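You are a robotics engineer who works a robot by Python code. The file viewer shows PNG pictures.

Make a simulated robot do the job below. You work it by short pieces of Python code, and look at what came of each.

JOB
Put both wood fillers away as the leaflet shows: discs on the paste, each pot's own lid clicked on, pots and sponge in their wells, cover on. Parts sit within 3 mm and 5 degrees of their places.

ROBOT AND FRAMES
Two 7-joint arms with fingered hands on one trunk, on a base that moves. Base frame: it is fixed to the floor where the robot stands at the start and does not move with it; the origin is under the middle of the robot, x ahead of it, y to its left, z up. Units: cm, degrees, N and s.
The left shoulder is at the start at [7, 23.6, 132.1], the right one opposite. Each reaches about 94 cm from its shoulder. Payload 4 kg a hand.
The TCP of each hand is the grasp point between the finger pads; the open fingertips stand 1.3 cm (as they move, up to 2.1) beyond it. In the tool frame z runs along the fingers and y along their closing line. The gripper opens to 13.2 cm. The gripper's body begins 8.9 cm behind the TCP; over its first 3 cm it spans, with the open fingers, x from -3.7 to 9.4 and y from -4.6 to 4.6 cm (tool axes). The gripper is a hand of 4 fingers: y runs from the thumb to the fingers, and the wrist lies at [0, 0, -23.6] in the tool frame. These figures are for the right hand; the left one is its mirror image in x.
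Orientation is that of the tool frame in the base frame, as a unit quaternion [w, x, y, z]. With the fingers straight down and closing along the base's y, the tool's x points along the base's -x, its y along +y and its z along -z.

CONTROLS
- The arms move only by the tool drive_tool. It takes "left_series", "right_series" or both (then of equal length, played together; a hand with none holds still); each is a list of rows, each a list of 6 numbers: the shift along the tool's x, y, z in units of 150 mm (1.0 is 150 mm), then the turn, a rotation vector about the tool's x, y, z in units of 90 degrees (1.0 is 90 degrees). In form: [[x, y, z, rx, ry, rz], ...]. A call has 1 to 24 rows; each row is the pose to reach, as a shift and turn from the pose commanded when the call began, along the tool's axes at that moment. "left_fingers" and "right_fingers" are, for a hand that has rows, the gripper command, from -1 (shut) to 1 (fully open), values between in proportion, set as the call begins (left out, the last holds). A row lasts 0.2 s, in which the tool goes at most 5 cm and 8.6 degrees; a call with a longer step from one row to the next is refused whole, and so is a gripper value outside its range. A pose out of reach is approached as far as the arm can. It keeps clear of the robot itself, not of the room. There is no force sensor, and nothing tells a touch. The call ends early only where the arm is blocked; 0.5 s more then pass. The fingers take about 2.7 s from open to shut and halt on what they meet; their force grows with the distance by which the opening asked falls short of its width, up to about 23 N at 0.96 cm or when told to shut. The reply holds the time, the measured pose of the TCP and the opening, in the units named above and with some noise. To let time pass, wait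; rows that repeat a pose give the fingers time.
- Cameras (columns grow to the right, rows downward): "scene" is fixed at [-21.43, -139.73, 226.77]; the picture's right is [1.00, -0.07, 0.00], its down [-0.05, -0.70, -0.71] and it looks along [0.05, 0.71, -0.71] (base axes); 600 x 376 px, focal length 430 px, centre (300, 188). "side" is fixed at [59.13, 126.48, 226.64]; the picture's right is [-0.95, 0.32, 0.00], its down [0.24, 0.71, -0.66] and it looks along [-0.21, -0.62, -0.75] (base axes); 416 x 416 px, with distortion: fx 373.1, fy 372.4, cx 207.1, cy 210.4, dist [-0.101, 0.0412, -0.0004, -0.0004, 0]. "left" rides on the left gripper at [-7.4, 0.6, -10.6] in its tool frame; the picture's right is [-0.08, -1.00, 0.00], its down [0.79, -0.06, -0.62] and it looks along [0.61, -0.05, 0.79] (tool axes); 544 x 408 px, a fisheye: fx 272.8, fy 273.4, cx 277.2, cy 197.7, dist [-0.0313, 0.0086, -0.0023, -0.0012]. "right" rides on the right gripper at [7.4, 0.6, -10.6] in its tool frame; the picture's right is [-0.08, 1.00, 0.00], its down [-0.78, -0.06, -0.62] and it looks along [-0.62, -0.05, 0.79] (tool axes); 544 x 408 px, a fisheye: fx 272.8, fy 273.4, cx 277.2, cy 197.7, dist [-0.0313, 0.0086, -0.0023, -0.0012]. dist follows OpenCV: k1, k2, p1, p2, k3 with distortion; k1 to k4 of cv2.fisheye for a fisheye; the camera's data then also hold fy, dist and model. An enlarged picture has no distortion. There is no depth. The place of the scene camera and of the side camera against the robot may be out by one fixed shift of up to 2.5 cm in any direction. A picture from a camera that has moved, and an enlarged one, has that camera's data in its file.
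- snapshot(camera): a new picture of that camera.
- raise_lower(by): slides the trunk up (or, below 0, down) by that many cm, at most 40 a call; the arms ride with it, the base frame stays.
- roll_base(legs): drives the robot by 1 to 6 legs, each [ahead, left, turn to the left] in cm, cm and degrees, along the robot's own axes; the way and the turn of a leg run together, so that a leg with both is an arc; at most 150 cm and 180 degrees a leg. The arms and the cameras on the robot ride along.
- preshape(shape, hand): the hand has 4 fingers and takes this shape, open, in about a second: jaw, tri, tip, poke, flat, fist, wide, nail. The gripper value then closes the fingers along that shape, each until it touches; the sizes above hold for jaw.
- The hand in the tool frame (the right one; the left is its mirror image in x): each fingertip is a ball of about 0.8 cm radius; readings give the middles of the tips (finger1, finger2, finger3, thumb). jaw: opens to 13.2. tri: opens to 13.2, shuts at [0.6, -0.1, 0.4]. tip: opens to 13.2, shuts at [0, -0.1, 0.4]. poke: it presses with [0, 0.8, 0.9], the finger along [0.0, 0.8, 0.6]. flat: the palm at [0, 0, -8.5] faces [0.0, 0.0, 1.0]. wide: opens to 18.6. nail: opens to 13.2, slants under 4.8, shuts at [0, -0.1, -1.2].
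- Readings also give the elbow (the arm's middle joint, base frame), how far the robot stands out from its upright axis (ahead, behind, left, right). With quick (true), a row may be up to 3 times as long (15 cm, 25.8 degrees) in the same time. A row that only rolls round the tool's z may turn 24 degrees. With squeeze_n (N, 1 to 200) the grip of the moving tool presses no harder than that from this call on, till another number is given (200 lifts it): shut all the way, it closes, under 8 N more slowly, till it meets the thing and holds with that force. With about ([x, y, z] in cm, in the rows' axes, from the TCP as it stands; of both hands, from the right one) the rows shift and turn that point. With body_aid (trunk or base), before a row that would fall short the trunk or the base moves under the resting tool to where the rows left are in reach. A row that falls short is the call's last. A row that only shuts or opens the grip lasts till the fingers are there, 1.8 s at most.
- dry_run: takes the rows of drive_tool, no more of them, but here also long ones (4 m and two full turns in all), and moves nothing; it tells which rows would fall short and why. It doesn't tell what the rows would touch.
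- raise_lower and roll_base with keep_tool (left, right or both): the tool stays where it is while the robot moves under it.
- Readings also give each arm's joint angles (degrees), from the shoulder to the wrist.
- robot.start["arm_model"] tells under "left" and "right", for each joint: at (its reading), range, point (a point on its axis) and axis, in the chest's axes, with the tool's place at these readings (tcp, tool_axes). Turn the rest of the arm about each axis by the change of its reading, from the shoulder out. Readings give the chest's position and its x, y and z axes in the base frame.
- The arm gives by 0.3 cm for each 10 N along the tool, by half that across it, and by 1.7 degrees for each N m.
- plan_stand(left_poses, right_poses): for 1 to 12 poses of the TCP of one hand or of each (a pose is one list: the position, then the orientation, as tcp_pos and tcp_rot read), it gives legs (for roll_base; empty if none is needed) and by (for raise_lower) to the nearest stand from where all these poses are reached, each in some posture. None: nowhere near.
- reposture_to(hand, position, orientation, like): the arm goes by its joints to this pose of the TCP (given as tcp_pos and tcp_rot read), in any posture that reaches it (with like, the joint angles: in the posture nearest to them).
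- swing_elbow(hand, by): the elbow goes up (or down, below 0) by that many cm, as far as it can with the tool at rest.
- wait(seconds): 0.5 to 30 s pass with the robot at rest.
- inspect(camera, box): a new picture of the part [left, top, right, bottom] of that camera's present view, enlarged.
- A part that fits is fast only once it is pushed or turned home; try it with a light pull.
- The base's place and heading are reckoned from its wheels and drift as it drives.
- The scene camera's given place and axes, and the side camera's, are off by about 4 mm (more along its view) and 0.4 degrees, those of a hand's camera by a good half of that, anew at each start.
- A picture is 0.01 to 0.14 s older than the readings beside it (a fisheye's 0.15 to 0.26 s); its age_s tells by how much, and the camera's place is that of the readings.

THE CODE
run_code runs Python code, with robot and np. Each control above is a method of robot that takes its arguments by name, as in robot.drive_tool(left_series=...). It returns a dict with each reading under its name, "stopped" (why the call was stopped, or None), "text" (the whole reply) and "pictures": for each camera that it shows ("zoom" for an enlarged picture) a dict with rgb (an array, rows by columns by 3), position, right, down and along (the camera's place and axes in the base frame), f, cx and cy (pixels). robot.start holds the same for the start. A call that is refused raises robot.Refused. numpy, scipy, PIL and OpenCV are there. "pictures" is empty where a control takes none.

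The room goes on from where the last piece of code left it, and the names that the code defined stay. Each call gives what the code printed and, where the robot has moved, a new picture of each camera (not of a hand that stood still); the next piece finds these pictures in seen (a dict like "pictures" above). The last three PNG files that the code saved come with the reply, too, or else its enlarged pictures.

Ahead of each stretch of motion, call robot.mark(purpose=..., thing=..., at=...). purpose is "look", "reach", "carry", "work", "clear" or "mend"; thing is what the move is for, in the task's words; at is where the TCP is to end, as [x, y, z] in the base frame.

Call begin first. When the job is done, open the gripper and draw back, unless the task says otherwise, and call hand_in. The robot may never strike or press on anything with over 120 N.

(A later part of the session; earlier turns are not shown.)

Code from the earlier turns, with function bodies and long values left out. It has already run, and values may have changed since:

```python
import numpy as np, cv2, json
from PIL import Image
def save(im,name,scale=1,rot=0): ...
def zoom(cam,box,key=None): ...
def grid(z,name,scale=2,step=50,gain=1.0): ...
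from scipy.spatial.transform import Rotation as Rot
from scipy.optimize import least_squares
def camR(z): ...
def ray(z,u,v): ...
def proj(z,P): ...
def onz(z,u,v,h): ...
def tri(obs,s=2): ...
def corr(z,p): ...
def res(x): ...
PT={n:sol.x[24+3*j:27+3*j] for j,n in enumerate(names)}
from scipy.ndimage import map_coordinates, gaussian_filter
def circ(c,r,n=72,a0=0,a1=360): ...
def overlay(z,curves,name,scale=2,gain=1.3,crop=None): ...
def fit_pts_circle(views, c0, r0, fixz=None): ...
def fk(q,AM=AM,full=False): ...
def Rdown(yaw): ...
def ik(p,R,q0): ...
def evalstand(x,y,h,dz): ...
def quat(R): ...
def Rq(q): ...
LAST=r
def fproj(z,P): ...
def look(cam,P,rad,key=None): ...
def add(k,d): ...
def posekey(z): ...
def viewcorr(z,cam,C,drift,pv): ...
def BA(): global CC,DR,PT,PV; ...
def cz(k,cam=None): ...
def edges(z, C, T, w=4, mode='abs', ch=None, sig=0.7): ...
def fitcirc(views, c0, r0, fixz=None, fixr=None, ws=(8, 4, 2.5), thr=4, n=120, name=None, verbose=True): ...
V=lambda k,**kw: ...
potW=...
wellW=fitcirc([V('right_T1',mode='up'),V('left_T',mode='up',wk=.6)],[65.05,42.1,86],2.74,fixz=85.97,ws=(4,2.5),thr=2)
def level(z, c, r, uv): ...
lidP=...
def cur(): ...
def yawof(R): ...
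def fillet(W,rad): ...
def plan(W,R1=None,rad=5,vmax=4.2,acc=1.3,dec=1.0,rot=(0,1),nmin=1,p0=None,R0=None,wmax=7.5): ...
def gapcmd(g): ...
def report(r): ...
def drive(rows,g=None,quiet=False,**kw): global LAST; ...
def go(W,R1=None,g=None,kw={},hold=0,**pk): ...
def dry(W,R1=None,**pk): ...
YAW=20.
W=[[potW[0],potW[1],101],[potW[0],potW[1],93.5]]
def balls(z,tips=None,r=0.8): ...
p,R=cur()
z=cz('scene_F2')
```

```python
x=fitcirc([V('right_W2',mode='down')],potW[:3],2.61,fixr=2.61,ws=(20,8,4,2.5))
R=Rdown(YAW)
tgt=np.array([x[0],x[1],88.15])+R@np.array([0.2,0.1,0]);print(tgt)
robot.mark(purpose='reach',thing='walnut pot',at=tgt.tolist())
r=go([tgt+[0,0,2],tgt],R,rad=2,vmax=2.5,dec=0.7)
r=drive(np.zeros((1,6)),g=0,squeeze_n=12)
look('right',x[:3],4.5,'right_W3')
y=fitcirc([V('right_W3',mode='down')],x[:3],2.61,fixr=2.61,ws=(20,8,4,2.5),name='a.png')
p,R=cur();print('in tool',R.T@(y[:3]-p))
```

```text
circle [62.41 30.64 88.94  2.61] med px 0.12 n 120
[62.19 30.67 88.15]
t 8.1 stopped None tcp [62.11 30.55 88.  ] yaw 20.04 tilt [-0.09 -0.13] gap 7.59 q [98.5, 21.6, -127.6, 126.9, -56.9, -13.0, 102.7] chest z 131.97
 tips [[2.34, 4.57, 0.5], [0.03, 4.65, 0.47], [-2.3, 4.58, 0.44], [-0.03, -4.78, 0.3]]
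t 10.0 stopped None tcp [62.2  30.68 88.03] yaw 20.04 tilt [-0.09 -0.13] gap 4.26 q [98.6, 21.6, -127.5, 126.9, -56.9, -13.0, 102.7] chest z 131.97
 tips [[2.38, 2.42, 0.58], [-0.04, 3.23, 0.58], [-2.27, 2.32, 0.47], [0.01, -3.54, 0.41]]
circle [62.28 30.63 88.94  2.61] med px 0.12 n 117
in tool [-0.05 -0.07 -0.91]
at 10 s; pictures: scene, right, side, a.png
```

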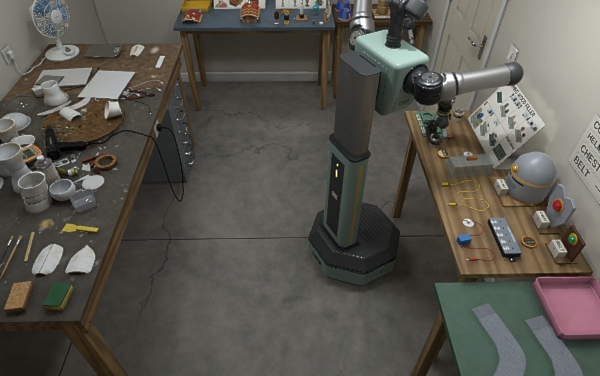

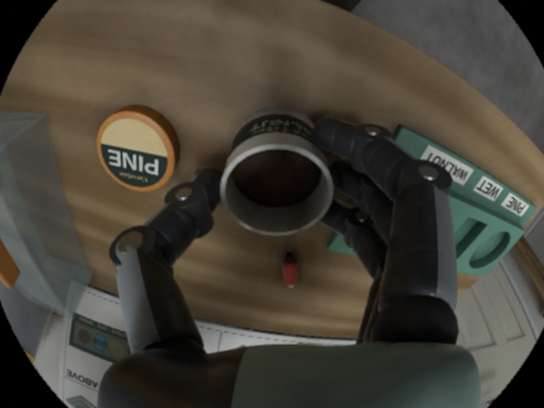

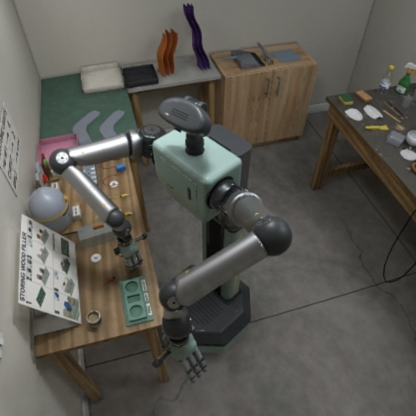

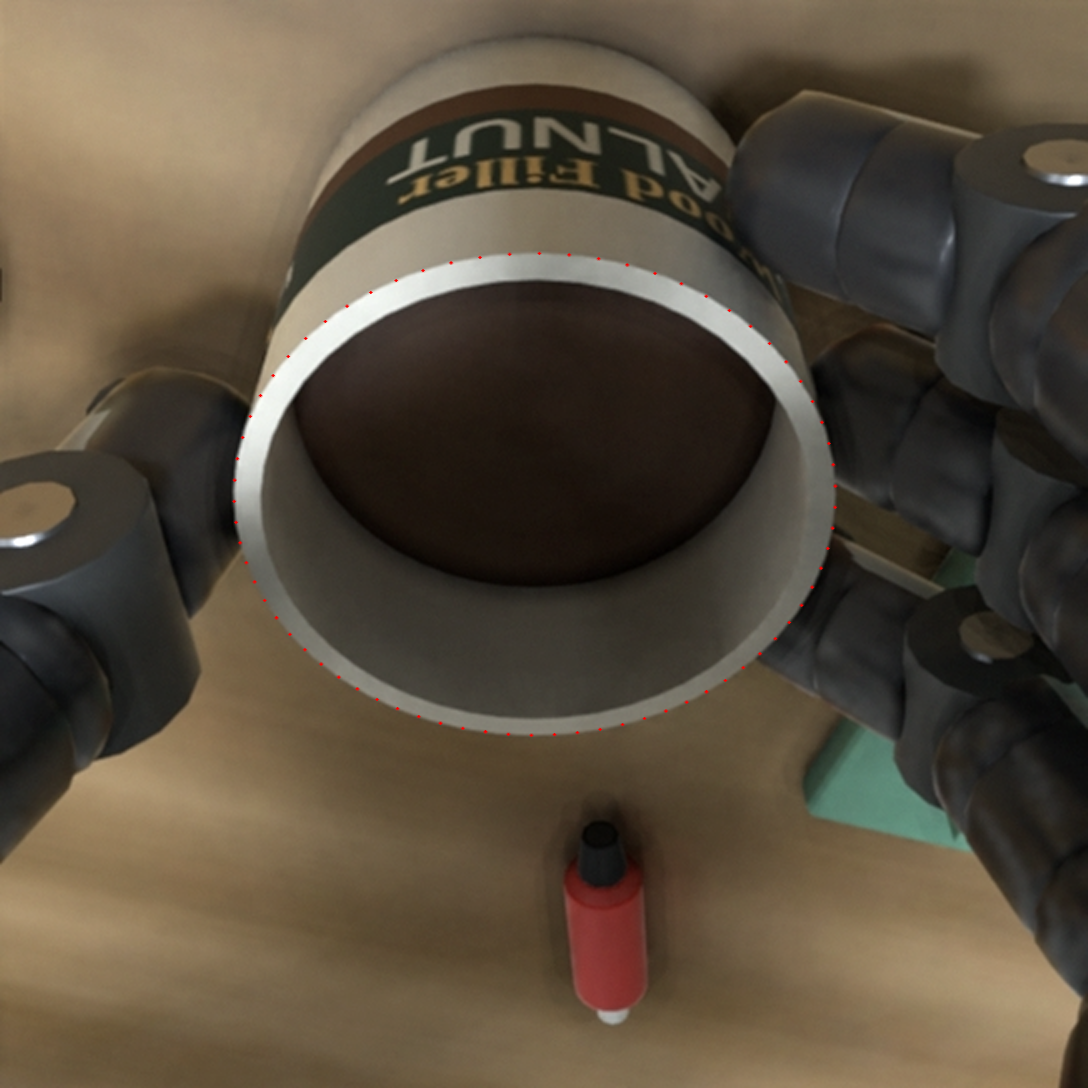

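```python
p,R=cur();inh=R.T@(y[:3]-p);R1=Rdown(YAW)
wellW=fitcirc([V('right_T1',mode='up'),V('left_T',mode='up',wk=.6)],[65.05,42.1,86],2.74,fixz=PT['wA'][2],ws=(4,2.5),thr=2)
wellP=fitcirc([V('right_T1',mode='up'),V('left_T',mode='up',wk=.6)],[65.6,53.65,86],2.74,fixz=PT['wA'][2],ws=(4,2.5),thr=2)
ZP=PT['wA'][2]
tgt=np.array([wellW[0],wellW[1],ZP+0.5+5.0])-R1@inh;print(tgt)
robot.mark(purpose='carry',thing='walnut pot',at=(tgt-[0,0,1.7]).tolist())
r=go([p+[0,0,4.5],[tgt[0],tgt[1],p[2]+4.5],tgt],R1,rad=[2.5,2],vmax=2.5,acc=0.8,dec=0.4,hold=1)
p,R=cur()
look('right',p+R@inh,4.5,'right_W4')
y=fitcirc([V('right_W4',mode='down')],p+R@inh,2.61,fixr=2.61,ws=(20,8,4,2.5))
print('in tool',R.T@(y[:3]-p))
look('right',[62,42,85],7,'right_T4');overlay(cz('right_T4'),[np.array(list(PT.values())),circ(wellW[:3],2.71),circ(y[:3]-[0,0,5],2.6)],'b.png')
look('left',[65,42,87],5,'left_T4');overlay(cz('left_T4'),[np.array(list(PT.values())),circ(wellW[:3],2.71),circ(y[:3]-[0,0,5],2.6)],'c.png');
```

```text
circle [65.01 42.03 85.88  2.73] med px 0.17 n 241
circle [65.59 53.67 85.88  2.72] med px 0.22 n 241
[64.93 42.09 90.47]
t 12.8 stopped None tcp [64.94 42.34 90.54] yaw 20.04 tilt [0.34 0.06] gap 3.99 q [100.0, 8.5, -120.7, 109.0, -59.3, -0.1, 101.9] chest z 131.91
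 tips [[2.33, 2.14, 0.5], [0.01, 3.06, 0.51], [-2.25, 2.01, 0.46], [-0.04, -3.37, 0.38]]
circle [65.07 42.29 91.5   2.61] med px 0.49 n 108
in tool [-0.11 -0.1  -0.96]
at 13 s; pictures: scene, right, side, b.png, c.png
```

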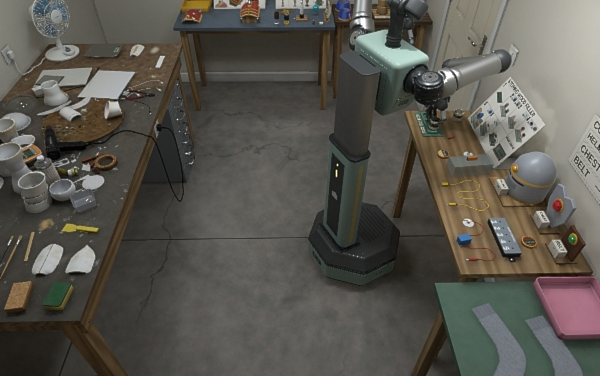

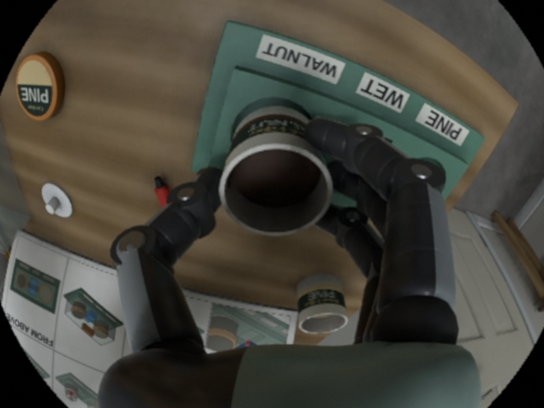

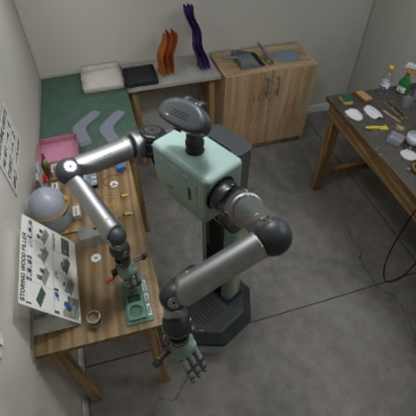

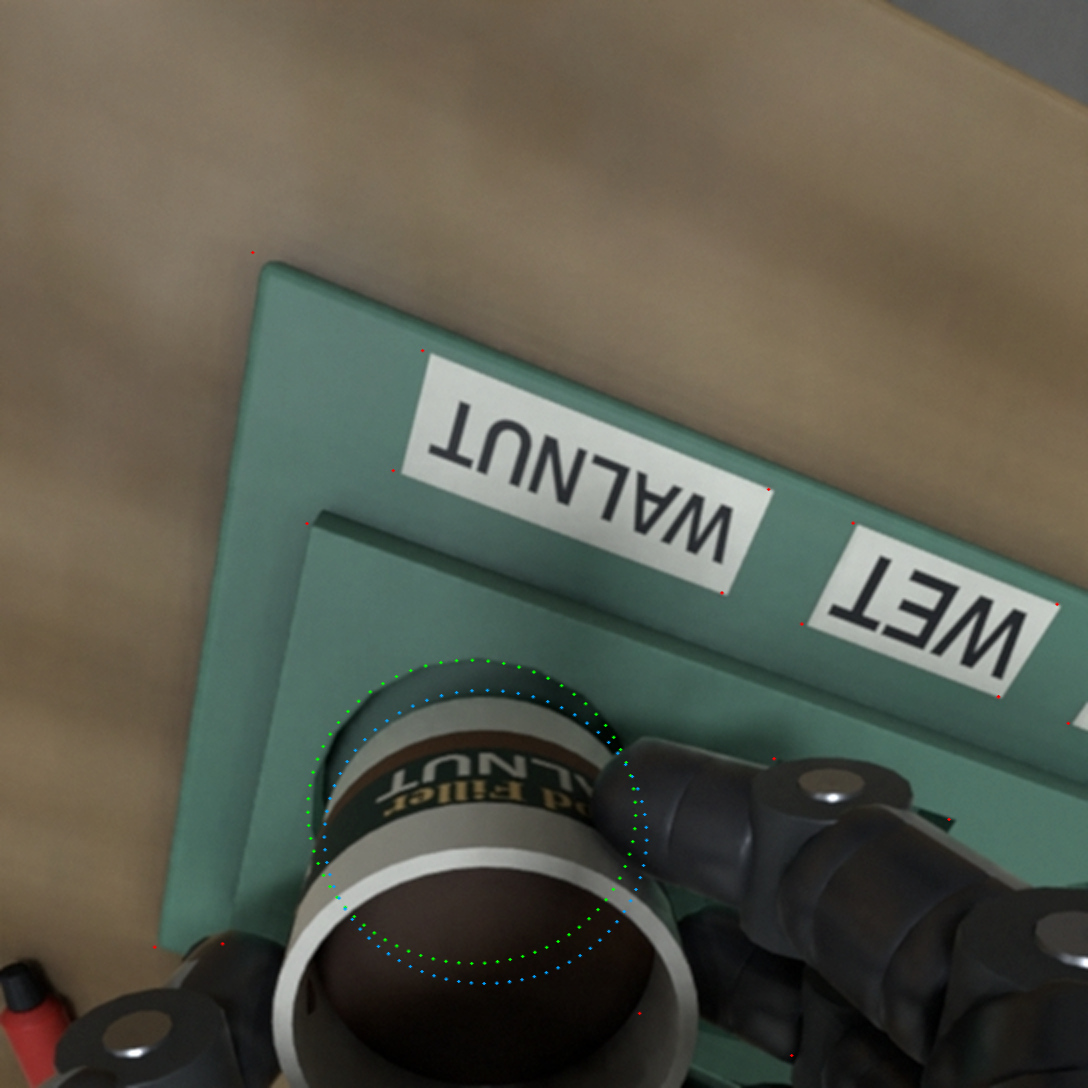

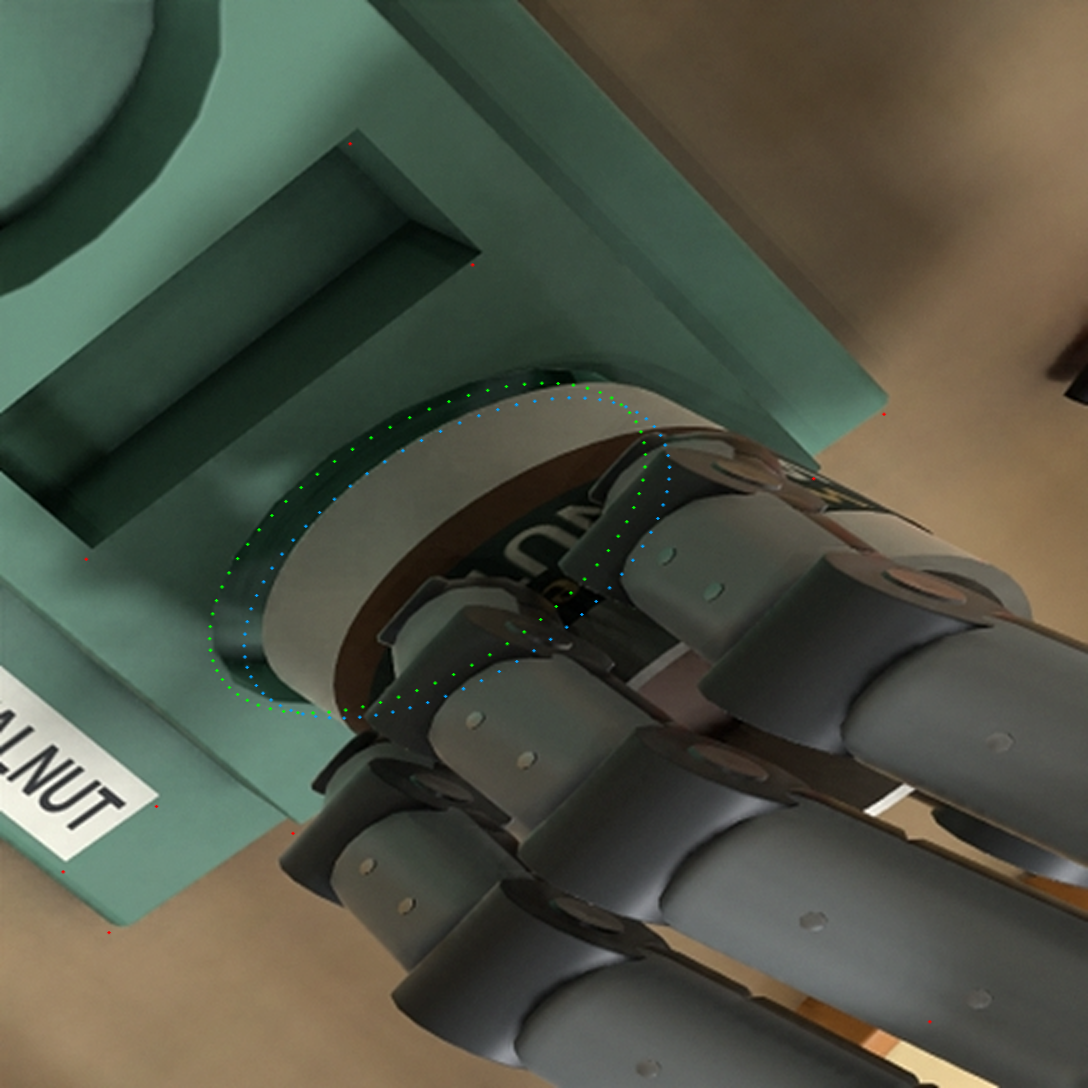

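```python
_cache={}
def blurred(z,sig):
    k=(id(z['rgb']),sig)
    if k not in _cache:
        im=z['rgb'].astype(np.float32);_cache[k]=(z['rgb'],cv2.GaussianBlur(im,(0,0),sig))
    return _cache[k][1]
def edges(z,C,T,w=4,mode='abs',ch=None,sig=0.8):
    im=blurred(z,sig); H,W=im.shape[:2]
    p=proj(z,C[0]); tq=proj(z,C[0]+0.01*C[1])-p; tq/=np.linalg.norm(tq,axis=1)[:,None]
    n=np.stack([tq[:,1],-tq[:,0]],1); o=proj(z,C[0]+0.01*T)-p; n*=np.sign((n*o).sum(1))[:,None]
    s=np.arange(-w-1,w+1.01,0.25)
    S=p[:,None,:]+s[None,:,None]*n[:,None,:]
    Vv=np.stack([map_coordinates(im[...,i],[S[...,1]-0.5,S[...,0]-0.5],order=1,mode='nearest') for i in range(3)],-1)
    G=(Vv[:,4:]-Vv[:,:-4]);ss=s[2:-2]
    if ch is not None: g=G@np.array(ch,float)
    elif not isinstance(mode,str): g=G@np.array(mode,float)
    elif mode=='abs': g=np.linalg.norm(G,axis=2)
    elif mode=='down': g=-G.sum(2)/1.73
    else: g=G.sum(2)/1.73
    j=g.argmax(1);ok=(j>1)&(j<len(ss)-2)&(p[:,0]>w)&(p[:,0]<W-w)&(p[:,1]>w)&(p[:,1]<H-w)
    j=np.clip(j,2,len(ss)-3);i=np.arange(len(p));a,b,c=g[i,j-2],g[i,j],g[i,j+2]
    d=ss[j]+0.5*np.clip(0.5*(a-c)/(a-2*b+c-1e-9),-1,1)
    return p+d[:,None]*n,n,b*ok
def seg(a,b,out,mode='abs',thr=4,n=None,m=0.08):
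    a,b=np.array(a,float),np.array(b,float);n=n or 20
    t=np.linspace(m,1-m,n)[:,None];return dict(P=a+(b-a)*t,T=np.tile((b-a)/np.linalg.norm(b-a),(n,1)),O=np.tile(np.array(out,float),(n,1)),mode=mode,thr=thr)
def rect(x0,x1,y0,y1,z,mode='abs',thr=4,n=16,sides='nfmp'):
    S={'n':seg([x0,y0,z],[x0,y1,z],[-1,0,0],mode,thr,n),'f':seg([x1,y0,z],[x1,y1,z],[1,0,0],mode,thr,n),'m':seg([x0,y0,z],[x1,y0,z],[0,-1,0],mode,thr,n),'p':seg([x0,y1,z],[x1,y1,z],[0,1,0],mode,thr,n)}
    return [S[k] for k in sides]
def arc(c,r,a0=0,a1=360,mode='abs',thr=4,step=4,out=None):
    t=np.radians(np.arange(a0,a1,step));U=np.stack([np.cos(t),np.sin(t),0*t],1)
    return dict(P=np.array(c)+r*U,T=np.stack([-np.sin(t),np.cos(t),0*t],1),O=U if out is None else np.tile(np.array(out,float),(len(t),1)),mode=mode,thr=thr)
def xf(L,R,t): return [dict(e,P=e['P']@R.T+t,T=e['T']@R.T,O=e['O']@R.T) for e in L]
def Rz(a): return Rot.from_euler('z',a,degrees=True).as_matrix()
def Rtilt(a,b): return Rot.from_rotvec(np.radians([-b,a,0])).as_matrix()   # top leans to +x by a, to +y by b
def efit(model,x0,prior,ws=(10,5,2.5),verbose=True):
    # model(x)-> list of (view, [curves]); prior(x)-> residuals
    x=np.array(x0,float)
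    for w in ws:
        D=[]
        for z,L in model(x):
            d=[]
            for e in L:
                q,n,s=edges(z,(e['P'],e['T']),e['O'],w,e['mode']);k=s>e['thr'];d.append((k,q[k],n[k]))
            D.append((np.concatenate([a[0] for a in d]),np.vstack([a[1] for a in d]),np.vstack([a[2] for a in d])))
        fs=max(0.4,w/5)
        def f(y,raw=False):
            r=np.concatenate([((proj(z,np.vstack([e['P'] for e in L])[k])-q)*n).sum(1) for (z,L),(k,q,n) in zip(model(y),D)])
            if raw: return r
            return np.concatenate([np.sign(r)*np.sqrt(np.log1p((r/fs)**2))*0.5,prior(y)])
        s=least_squares(f,x,x_scale='jac');x=s.x
    r=f(x,True)
    if verbose: print('  fit med px %.2f n %d'%(np.median(np.abs(r)),len(r)))
    return x
def show(M,name,scale=1,gain=1.4):
    ims=[overlay(z,[e['P'] for e in L],None,scale=scale,gain=gain) for z,L in M]
    H=max(i.shape[0] for i in ims);Image.fromarray(np.hstack([np.pad(i,((0,H-i.shape[0]),(0,0),(0,0))) for i in ims])).save(name)
# tray dims: plinth half x, half y, well y, well r, sponge well hx, hy, label x0,x1, label half lens (big, small), label z
TD=np.array([3.58,9.38,5.82,2.72,2.64,1.63,-5.86,-4.36,2.62,1.81,-1.14])
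def traymodel(d=None,wells='WSP',plinth='nfmp',labels='WSP'):
    d=TD if d is None else d;L=[]
    for k,c,h in(('W',-d[2],d[8]),('S',0,d[9]),('P',d[2],d[8])):
        if k in labels: L+=rect(d[6],d[7],c-h,c+h,d[10],'down',12,n=12)
    if plinth: L+=rect(-d[0],d[0],-d[1],d[1],0,'down',3,n=24,sides=plinth)
    if 'S' in wells: L+=rect(-d[4],d[4],-d[5],d[5],0,'up',4,n=12)
    if 'W' in wells: L.append(arc([0,-d[2],0],d[3],mode='up',step=6))
    if 'P' in wells: L.append(arc([0,d[2],0],d[3],mode='up',step=6))
    return L
vk=['right_T1','left_T1','left_T','right_T','side_T','right_T4','right_T2']
base=[cz(k) for k in vk]
def model(x):
    out=[]
    for i,z in enumerate(base):
        kw=dict(wells='',plinth='nm') if vk[i]=='right_T4' else dict(wells='',plinth='') if vk[i]=='right_T2' else {}
        out.append((corr(z,x[15+6*i:21+6*i]),xf(traymodel(x[4:15],**kw),Rz(x[3]),x[:3])))
    return out
sg=np.tile([.07,.07,.07,.15,.15,.15],len(vk))
x=efit(model,np.concatenate([[65.3,47.85,85.88,-2.9],TD,np.zeros(6*len(vk))]),lambda x:x[15:]/sg,ws=(5,3,2))
TRAY=x[:4].copy();TD=x[4:15].copy();np.set_printoptions(precision=3);print(TRAY,TD);print(x[15:].reshape(-1,6))
M=model(x);show(M[:3],'a.png');show(M[3:6],'b.png')
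```

```text
fit med px 0.12 n 2291
[65.31  47.871 85.855 -2.807] [ 3.603  9.428  5.828  2.722  2.658  1.652 -5.935 -4.416  2.62   1.817 -1.138]
[[ 0.018 -0.021  0.034 -0.003 -0.    -0.021]
 [-0.005 -0.019  0.024 -0.004  0.005 -0.049]
 [-0.002  0.013 -0.016  0.017 -0.034 -0.001]
 [ 0.006 -0.002 -0.008  0.012 -0.019 -0.006]
 [ 0.003  0.001 -0.009 -0.011  0.001  0.02 ]
 [-0.066  0.015 -0.038  0.042 -0.054 -0.031]
 [ 0.026  0.01   0.008  0.018 -0.037 -0.022]]
at 13 s; pictures: a.png, b.png
```

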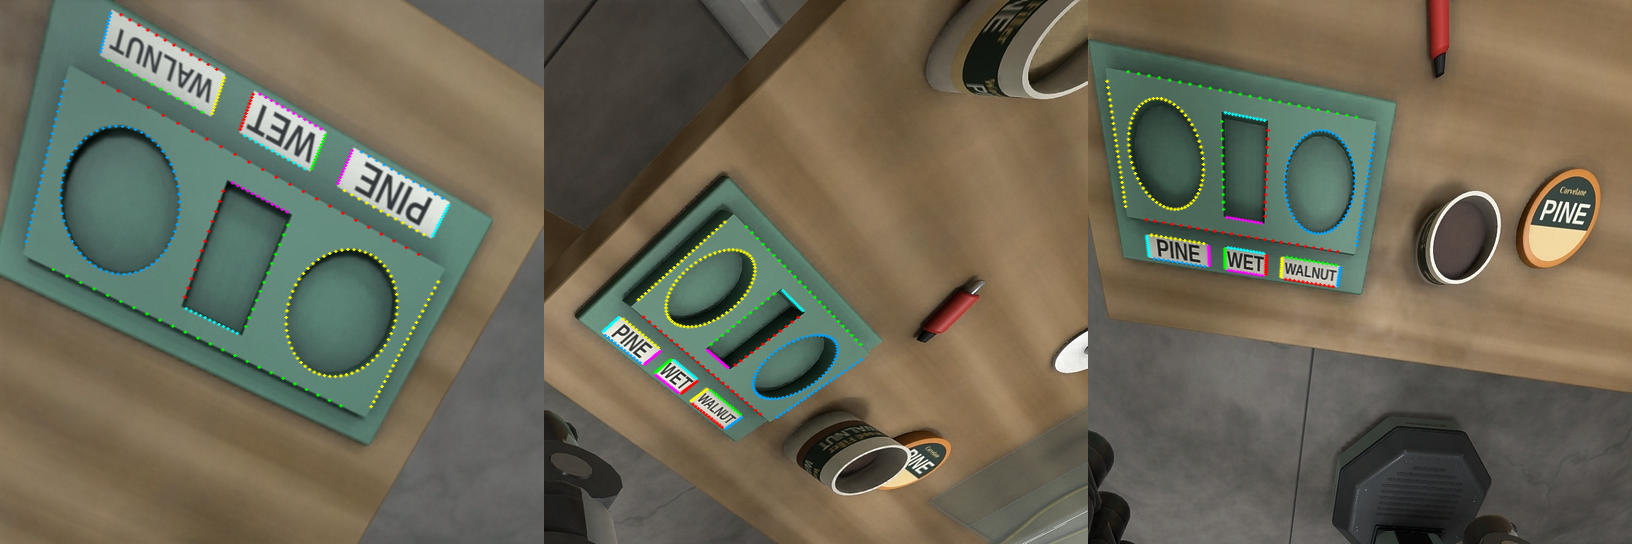

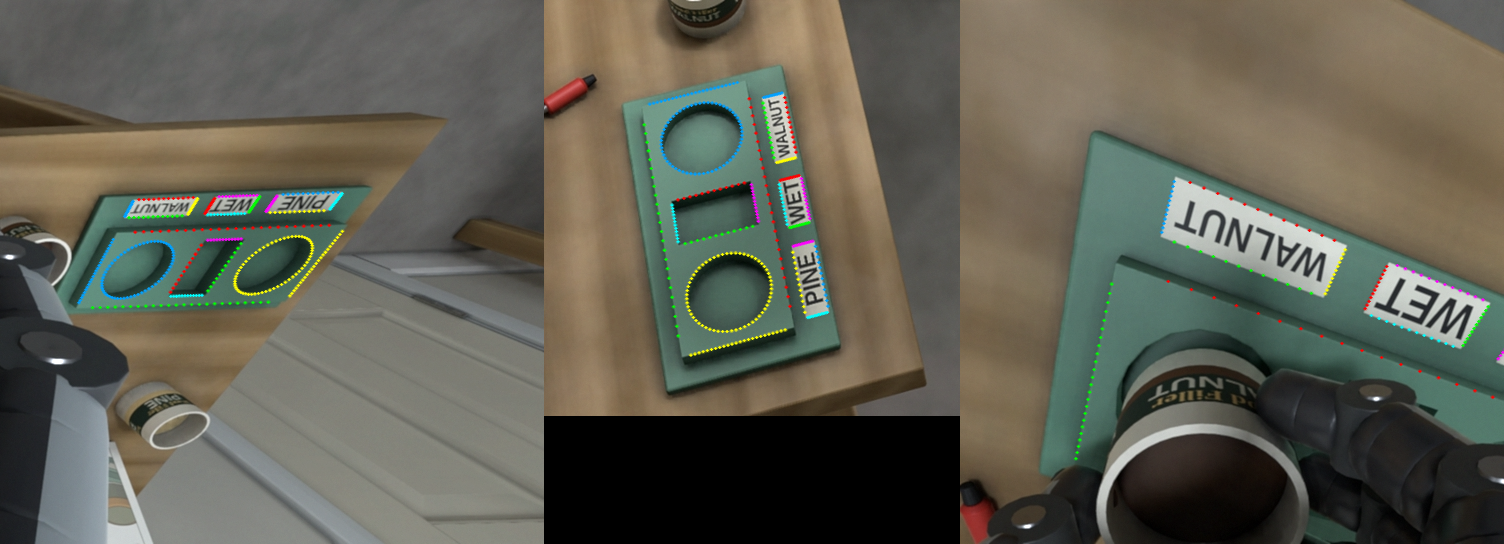

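```python
z=cz('right_W3');y3=fitcirc([V('right_W3',mode='down')],[62.28,30.63,88.94],2.61,fixr=2.61,ws=(4,2.5))
print([level(z,y3,2.61,(545/2,v/2))[0]-y3[2] for v in (35,85,110,189)], level(z,y3,2.38,(535/2,586/2))-y3[2])
PD=dict(R=2.605,Ri=2.385,H=5.0,b0=-3.55,b1=-1.05)
def potmodel(az=None,bottom=True,band=True,half=55,rim=(0,360),inner=True):
    # origin: rim centre; az: direction towards the camera
    L=[]
    if rim:
        L.append(arc([0,0,0],PD['R'],*rim,mode='down',thr=3))
        if inner: L.append(arc([0,0,0],PD['Ri'],*rim,mode='up',thr=3))
    if bottom: L.append(arc([0,0,-PD['H']],PD['R'],az-half,az+half,mode='down',thr=3,step=2.5,out=[0,0,-1]))
    if band:
        L.append(arc([0,0,PD['b1']],PD['R']+.01,az-half,az+half,mode='down',thr=6,step=2.5,out=[0,0,-1]))
        L.append(arc([0,0,PD['b0']],PD['R']+.01,az-half,az+half,mode='up',thr=6,step=2.5,out=[0,0,-1]))
    return L
def azim(z,P): d=z['position']-np.array(P);return np.degrees(np.arctan2(d[1],d[0]))
base=[cz('right_W2'),cz('right_W3'),cz('left_W1'),cz('right_M1')]
def model(x):
    PD.update(R=2.605,Ri=x[0],H=x[1],b0=x[2],b1=x[3]);o=[]
    for i,z in enumerate(base):
        c=x[4+3*i:7+3*i];o.append((z,xf(potmodel(azim(z,c),half=40),np.eye(3),c)))
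    return o
x=efit(model,[2.385,5.0,-3.55,-1.05,62.41,30.64,88.94,*y3[:3],62.44,30.66,88.95,62.44,30.66,88.95],lambda x:np.zeros(0),ws=(10,5,2.5));print(x);show(model(x),'a.png')
```

```text
circle [62.279 30.631 88.94   2.61 ] med px 0.12 n 117
[np.float64(-4.974258411975484), np.float64(-3.541947396147606), np.float64(-2.905023351199418), np.float64(-1.1688577866477914)] [ 3.682 -2.022]
Traceback (most recent call last):
  File "code24", line 23, in <module>
    x=efit(model,[2.385,5.0,-3.55,-1.05,62.41,30.64,88.94,*y3[:3],62.44,30.66,88.95,62.44,30.66,88.95],lambda x:np.zeros(0),ws=(10,5,2.5));print(x);show(model(x),'a.png')
  File "code23", line 52, in efit
    s=least_squares(f,x,x_scale='jac');x=s.x
  File "code23", line 49, in f
    r=np.concatenate([((proj(z,np.vstack([e['P'] for e in L])[k])-q)*n).sum(1) for (z,L),(k,q,n) in zip(model(y),D)])
                               ~~~~~~~~~~~~~~~~~~~~~~~~~~~~~~^^^
IndexError: boolean index did not match indexed array along axis 0; size of axis is 279 but size of corresponding boolean axis is 276
at 13 s; pictures: none, as the robot has not moved
```

```python
def arc(c,r,a0=0,a1=360,mode='abs',thr=4,step=4,out=None):
    n=max(3,int(round((a1-a0)/step+0.01)));t=np.radians(a0+(a1-a0)*(np.arange(n)+.5)/n);U=np.stack([np.cos(t),np.sin(t),0*t],1)
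    return dict(P=np.array(c)+r*U,T=np.stack([-np.sin(t),np.cos(t),0*t],1),O=U if out is None else np.tile(np.array(out,float),(len(t),1)),mode=mode,thr=thr)
x=efit(model,[2.385,4.98,-3.54,-1.17,62.41,30.64,88.94,*y3[:3],62.44,30.66,88.95,62.44,30.66,88.95],lambda x:np.zeros(0),ws=(8,4,2.5));print(x);show(model(x)[:3],'a.png')
PD.update(Ri=x[0],H=x[1],b0=x[2],b1=x[3])
def wellpos(k): return TRAY[:3]+Rz(TRAY[3])@np.array([0,{'W':-TD[2],'S':0,'P':TD[2]}[k],0])
def loc(keys,kws,name=None,ws=(10,5,2.5)):
    # camera pose correction from the tray
    zs=[cz(k) for k in keys]
    m=lambda x:[(corr(z,x),xf(traymodel(**kw),Rz(TRAY[3]),TRAY[:3])) for z,kw in zip(zs,kws)]
    x=efit(m,np.zeros(6),lambda x:x/np.array([.15,.15,.15,.12,.12,.12]),ws=ws)
    print('  cam corr',camR(zs[0])@x[:3],x[3:])
    if name: show(m(x),name)
    return x
look('right',[61,47,85],10,'right_T4b')
cx=loc(['right_T4','right_T4b'],[dict(wells='',plinth='nm')]*2)
look('left',[64,48,85],9,'left_T4b')
cl=loc(['left_T4b','left_T4'],[dict(wells='SP',plinth='nfp')]*2,ws=(14,8,4,2.5))
zr=corr(cz('right_W4'),cx);zl=corr(cz('left_T4'),cl)
def model(x,useleft=False):
    Rr=Rtilt(x[3],x[4]);o=[(zr,xf(potmodel(azim(zr,x[:3]),half=45),Rr,x[:3]))]
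    if useleft:o.append((zl,xf(potmodel(azim(zl,x[:3]),rim=None,band=False,half=70),Rr,x[:3])))
    return o
x=efit(model,[*y[:3],0,0],lambda x:x[3:]/5,ws=(10,5,2.5))
foot=x[:3]+Rtilt(x[3],x[4])@[0,0,-PD['H']]
print(x,'foot',foot,'foot-well',foot-wellpos('W'));show(model(x,True),'b.png',scale=2)
```

```text
fit med px 0.15 n 1069
[ 2.376  4.917 -3.523 -1.152 62.394 30.637 88.975 62.266 30.627 88.956 62.425 30.786 88.999 62.418 30.681 89.022]
  fit med px 0.13 n 319
  cam corr [ 0.011 -0.07   0.033] [ 0.05  -0.051 -0.021]
  fit med px 0.12 n 428
  cam corr [-0.088 -0.12  -0.079] [-0.069 -0.01  -0.002]
  fit med px 0.13 n 272
[65.095 42.209 91.501 -0.972  0.169] foot [65.178 42.194 86.584] foot-well [0.154 0.144 0.73 ]
at 13 s; pictures: a.png
```

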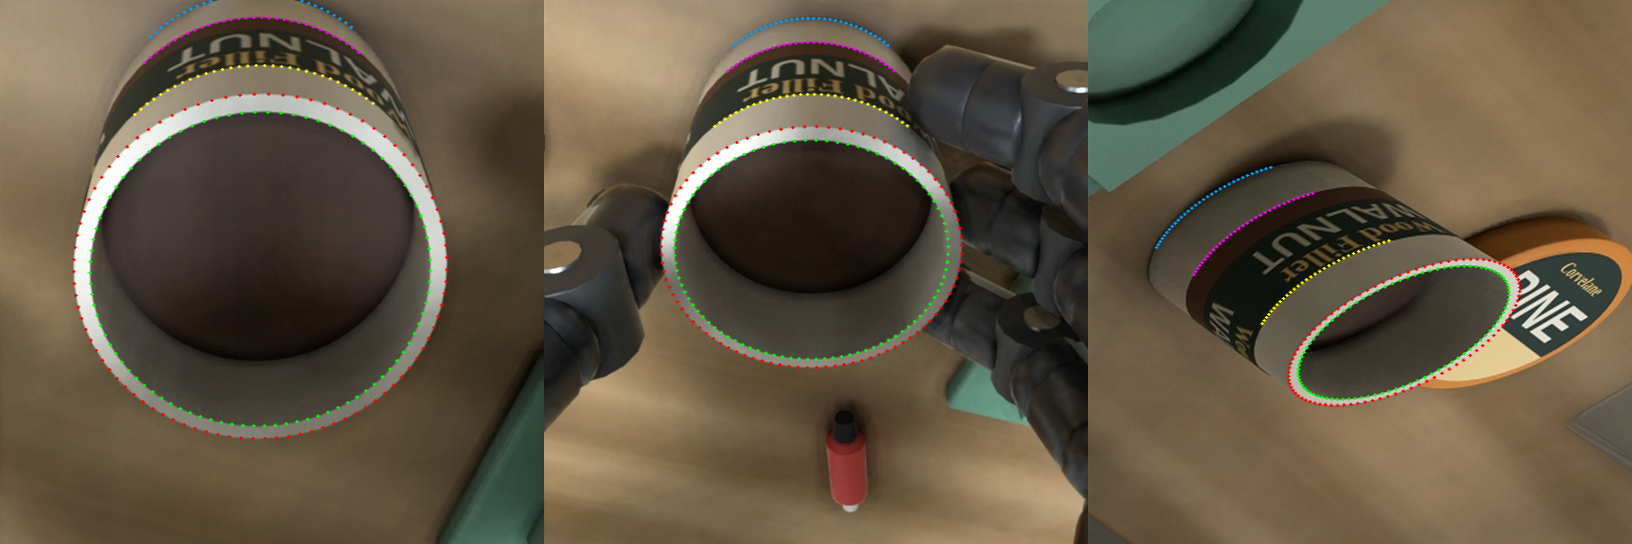

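```python
def adjust(pivot,dP,dR=np.eye(3),n=3,then=None,m=0,g=None,hold=0,**kw):
    # move so that the point `pivot` (base frame, riding with the tool) shifts by dP and the tool turns by dR about it; then go on by `then`
    p,R=cur();rv=Rot.from_matrix(dR).as_rotvec();rows=[]
    def row(s,extra):
        Rs=Rot.from_rotvec(rv*s).as_matrix();pn=pivot+np.array(dP)*s+Rs@(p-pivot)+extra
        return np.concatenate([R.T@(pn-p)/15,R.T@(rv*s)/(np.pi/2)])
    for i in range(1,n+1): rows.append(row(i/n,np.zeros(3)))
    for i in range(1,m+1): rows.append(row(1,np.array(then)*i/m))
    rows+=rows[-1:]*hold
    return drive(rows,g,**kw)
def potcheck(k,guess,tag,plinth='nm',name='a.png',**kw):
    look('right',guess,4.5,'right_h'+tag);look('right',wellpos(k)+[-4,{'W':3,'P':-3}[k],0],9,'right_t'+tag)
    cx=loc(['right_t'+tag],[dict(wells='',plinth=plinth)])
    zr=corr(cz('right_h'+tag),cx)
    model=lambda x:[(zr,xf(potmodel(azim(zr,x[:3]),half=45,**kw),Rtilt(x[3],x[4]),x[:3]))]
    x=efit(model,[*guess,0,0],lambda x:x[3:]/5,ws=(16,8,4,2.5))
    foot=x[:3]+Rtilt(x[3],x[4])@[0,0,-PD['H']]
    print('pot',x,'foot-well',foot-wellpos(k))
    M=model(x);M[0][1].append(arc(wellpos(k),TD[3],100,300))
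    show(M+[(corr(cz('right_t'+tag),cx),xf(traymodel(wells='',plinth=plinth),Rz(TRAY[3]),TRAY[:3]))],name)
    return x,foot,cx
d=wellpos('W')-foot;d[2]=-0.45
r=adjust(foot,d,Rtilt(0.9,-0.15),n=3,hold=1)
x,foot,cx=potcheck('W',np.array([*wellpos('W')[:2],x[2]-0.45]),'5')
```

```text
t 13.9 stopped None tcp [64.71 42.11 90.06] yaw 19.92 tilt [-0.663  0.465] gap 3.99 q [99.3, 9.4, -120.9, 109.0, -58.4, -0.2, 101.0] chest z 131.91
 tips [[2.33, 2.14, 0.5], [0.01, 3.06, 0.51], [-2.25, 2.01, 0.46], [-0.04, -3.37, 0.38]]
  fit med px 0.11 n 188
  cam corr [0.072 0.082 0.11 ] [ 0.004  0.039 -0.016]
  fit med px 0.14 n 275
pot [65.07  42.04  91.092 -0.04  -0.289] foot-well [0.049 0.015 0.321]
at 14 s; pictures: scene, right, side, a.png
```

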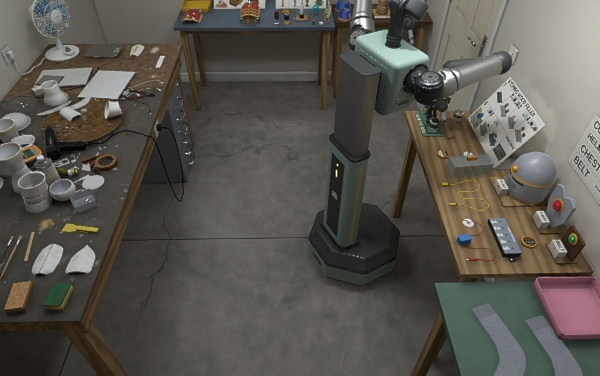

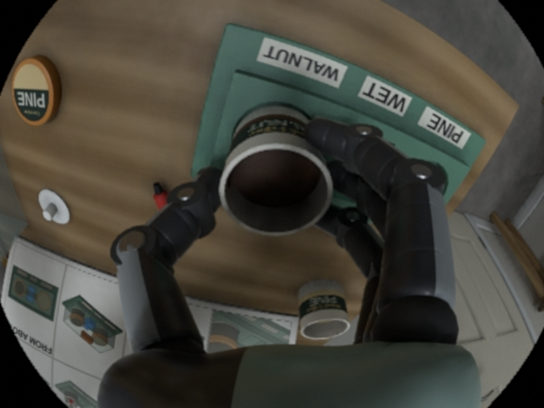

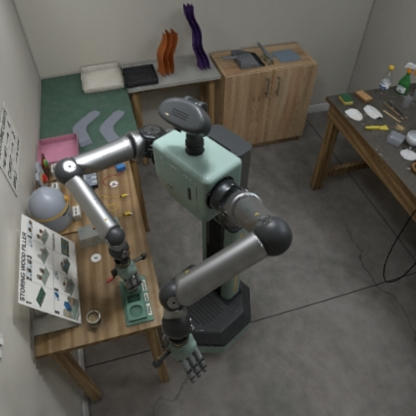

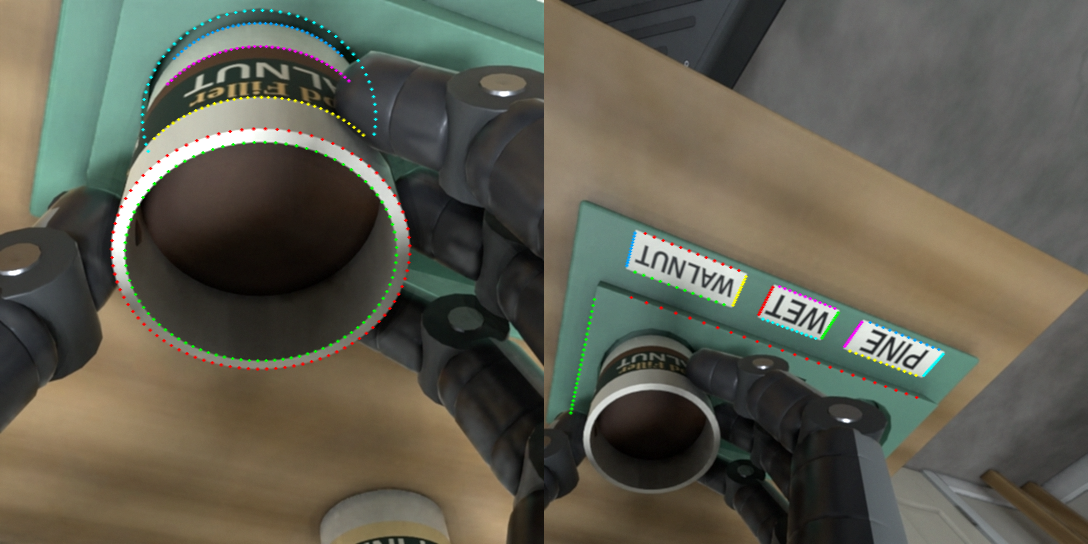

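```python
r=adjust(foot,[-0.04,-0.01,-0.2],n=1,then=[0,0,-1.28],m=4,hold=1)
x,foot,cx=potcheck('W',np.array([*wellpos('W')[:2],x[2]-1.48]),'6',bottom=False)
```

```text
t 15.2 stopped None tcp [64.87 41.99 88.84] yaw 19.92 tilt [-0.663  0.465] gap 3.99 q [97.8, 9.1, -121.7, 107.7, -57.8, -1.3, 100.0] chest z 131.92
 tips [[2.33, 2.14, 0.5], [0.01, 3.06, 0.51], [-2.25, 2.01, 0.46], [-0.04, -3.37, 0.38]]
  fit med px 0.13 n 185
  cam corr [0.081 0.129 0.12 ] [-0.001 -0.023  0.031]
  fit med px 0.10 n 244
pot [65.127 41.957 89.775  0.188 -0.176] foot-well [ 0.086 -0.077 -0.997]
at 15 s; pictures: scene, right, side, a.png
```

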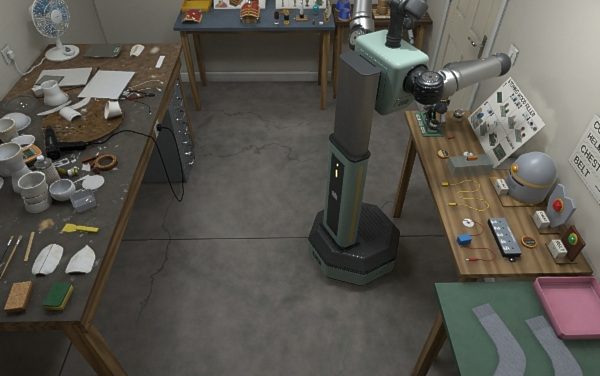

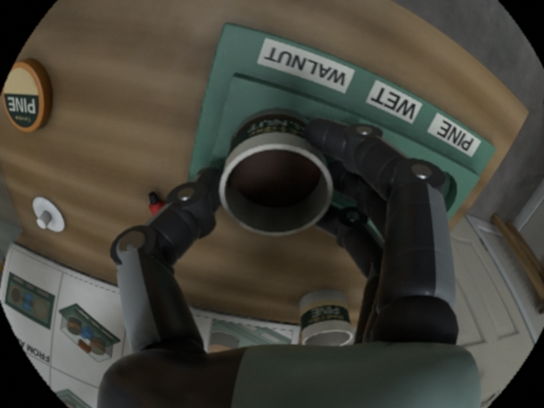

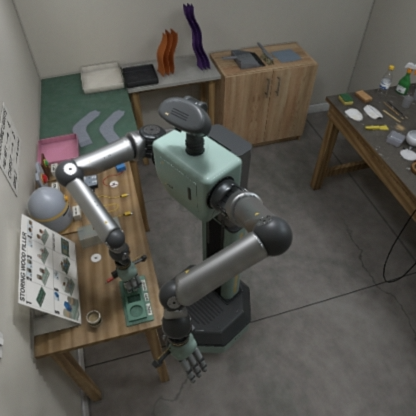

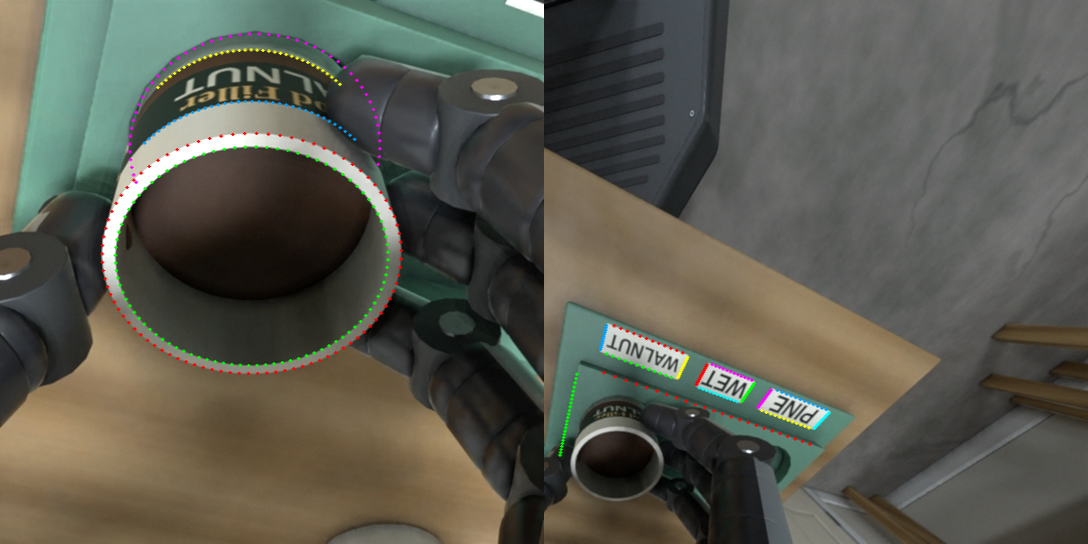

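```python
c=TRAY[:3]+Rz(TRAY[3])@np.array([TD[4],-TD[5],0])
for dz in (0,-1.0,-1.1,-1.2,-1.3): print(dz,proj(zl,c+[0,0,dz])*2)
print('seen top (481,252), floor (412,220)')
```

```text
0 [[481.812 252.58 ]]
-1.0 [[422.356 224.497]]
-1.1 [[416.537 221.748]]
-1.2 [[410.741 219.011]]
-1.3 [[404.968 216.284]]
seen top (481,252), floor (412,220)
at 15 s; pictures: none, as the robot has not moved
```

```python
def leave(W,R1=None,g=None,dwell=3,first=(0,0,0),kw={},hold=0,**pk):
    p,R=cur();rows,pos=plan(W,R1,**pk)
    f=np.concatenate([R.T@np.array(first)/15,np.zeros(3)])
    rows=np.vstack([f]*dwell+[rows]+[rows[-1:]]*hold);assert len(rows)<=24,len(rows)
    return drive(rows,g,**kw)
potP=fitcirc([V('right_P1',mode='down',wk=2),V('left_P1',mode='down',wk=2),V('side_P',mode='down',wk=.6)],[82.2,52.2,89.0],2.65)
p,R=cur();R1=Rdown(YAW)
tgt=np.array([potP[0],potP[1],88.25])+R1@np.array([0.1,0.1,0])
W=[p+[0,0,7],[tgt[0],tgt[1],p[2]+7],tgt]
dry(W,R1,rad=4)
robot.mark(purpose='reach',thing='pine pot',at=tgt.tolist())
r=leave(W,R1,g=7.8,dwell=3,first=[0,0,-0.12],rad=4,vmax=3.5,dec=0.6,hold=1);print(tgt)
look('right',potP[:3],4.5,'right_P7')
y=fitcirc([V('right_P7',mode='down')],potP[:3],2.605,fixr=2.605,ws=(20,8,4,2.5))
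p,R=cur();print('in tool',R.T@(y[:3]-p))
```

```text
circle [82.283 52.186 88.94   2.618] med px 0.16 n 360
12 rows
every row is in reach
right fingertips at the last pose, as now bent (base frame): [[79.2, 53.6, 87.5], [81.1, 55.2, 87.5], [83.6, 55.0, 87.5], [83.3, 49.1, 87.6]]
t 19.0 stopped None tcp [82.26 52.35 87.74] yaw 19.92 tilt [-0.093 -0.133] gap 7.95 q [91.3, -6.7, -125.9, 53.0, -60.6, 21.8, 69.2] chest z 131.68
 tips [[2.28, 4.71, 0.58], [-0.02, 4.81, 0.54], [-2.31, 4.68, 0.47], [-0.05, -4.93, 0.36]]
[82.155 52.246 88.25 ]
circle [82.213 51.962 88.814  2.605] med px 0.14 n 121
in tool [ 0.179 -0.351 -1.073]
at 19 s; pictures: scene, right, side, 095_zoom.png
```

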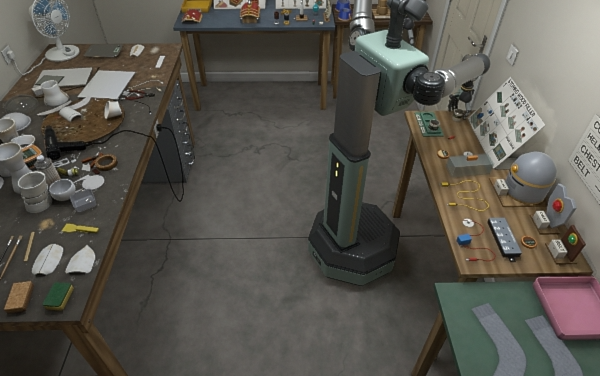

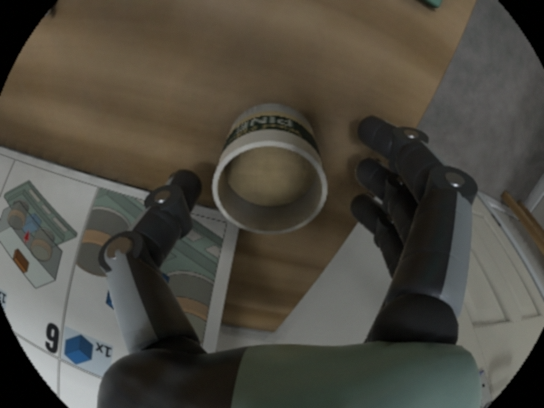

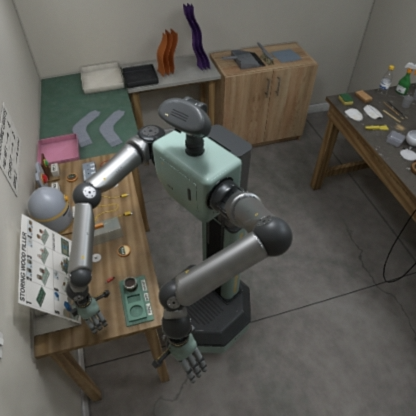

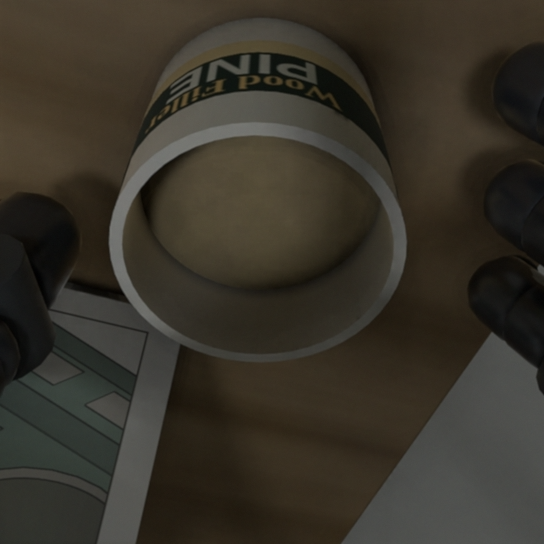

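```python
p,R=cur();d=R.T@(y[:3]-p)-np.array([-0.07,-0.1,-0.7])
row=np.concatenate([d/15,np.zeros(3)])
r=drive([row]*8,g=0,squeeze_n=12)
look('right',y[:3],4.5,'right_P8')
y=fitcirc([V('right_P8',mode='down')],y[:3],2.605,fixr=2.605,ws=(20,8,4,2.5))
p,R=cur();inh=R.T@(y[:3]-p);print('in tool',inh)
assert 3.5<r['right_finger_gap']<5.4
R1=Rdown(YAW)
tgt=wellpos('P')+[0,0,0.55+5.0]-R1@inh+[-0.05,-0.05,0];print(tgt)
robot.mark(purpose='carry',thing='pine pot',at=(tgt-[0,0,1.75]).tolist())
r=go([p+[0,0,4.8],[tgt[0],tgt[1],p[2]+4.8],tgt],R1,rad=[3,2],vmax=2.8,acc=0.8,dec=0.4,hold=1)
p,R=cur()
x,foot,cx=potcheck('P',p+R@inh,'9',plinth='n')
```

```text
t 21.0 stopped None tcp [82.12 51.98 88.35] yaw 19.92 tilt [ 0.02  -0.113] gap 4.17 q [91.9, -5.8, -125.3, 54.7, -60.8, 21.2, 69.5] chest z 131.68
 tips [[2.28, 2.29, 0.59], [-0.01, 3.13, 0.62], [-2.32, 2.21, 0.4], [0.03, -3.47, 0.39]]
circle [82.164 51.952 88.885  2.605] med px 0.1 n 120
in tool [-0.032 -0.043 -0.535]
[65.501 53.671 90.869]
t 23.9 stopped None tcp [65.37 53.76 90.96] yaw 19.92 tilt [-0.093 -0.133] gap 4.01 q [93.6, -5.8, -113.0, 83.1, -67.2, 6.2, 93.5] chest z 132.03
 tips [[2.31, 2.24, 0.5], [-0.01, 3.01, 0.55], [-2.34, 1.94, 0.51], [0.02, -3.38, 0.3]]
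  fit med px 0.09 n 161
  cam corr [0.057 0.167 0.129] [ 0.006  0.054 -0.076]
  fit med px 0.15 n 261
pot [65.498 53.691 91.738 -0.715  0.752] foot-well [-0.035 -0.065  0.968]
at 24 s; pictures: scene, right, side, a.png
```

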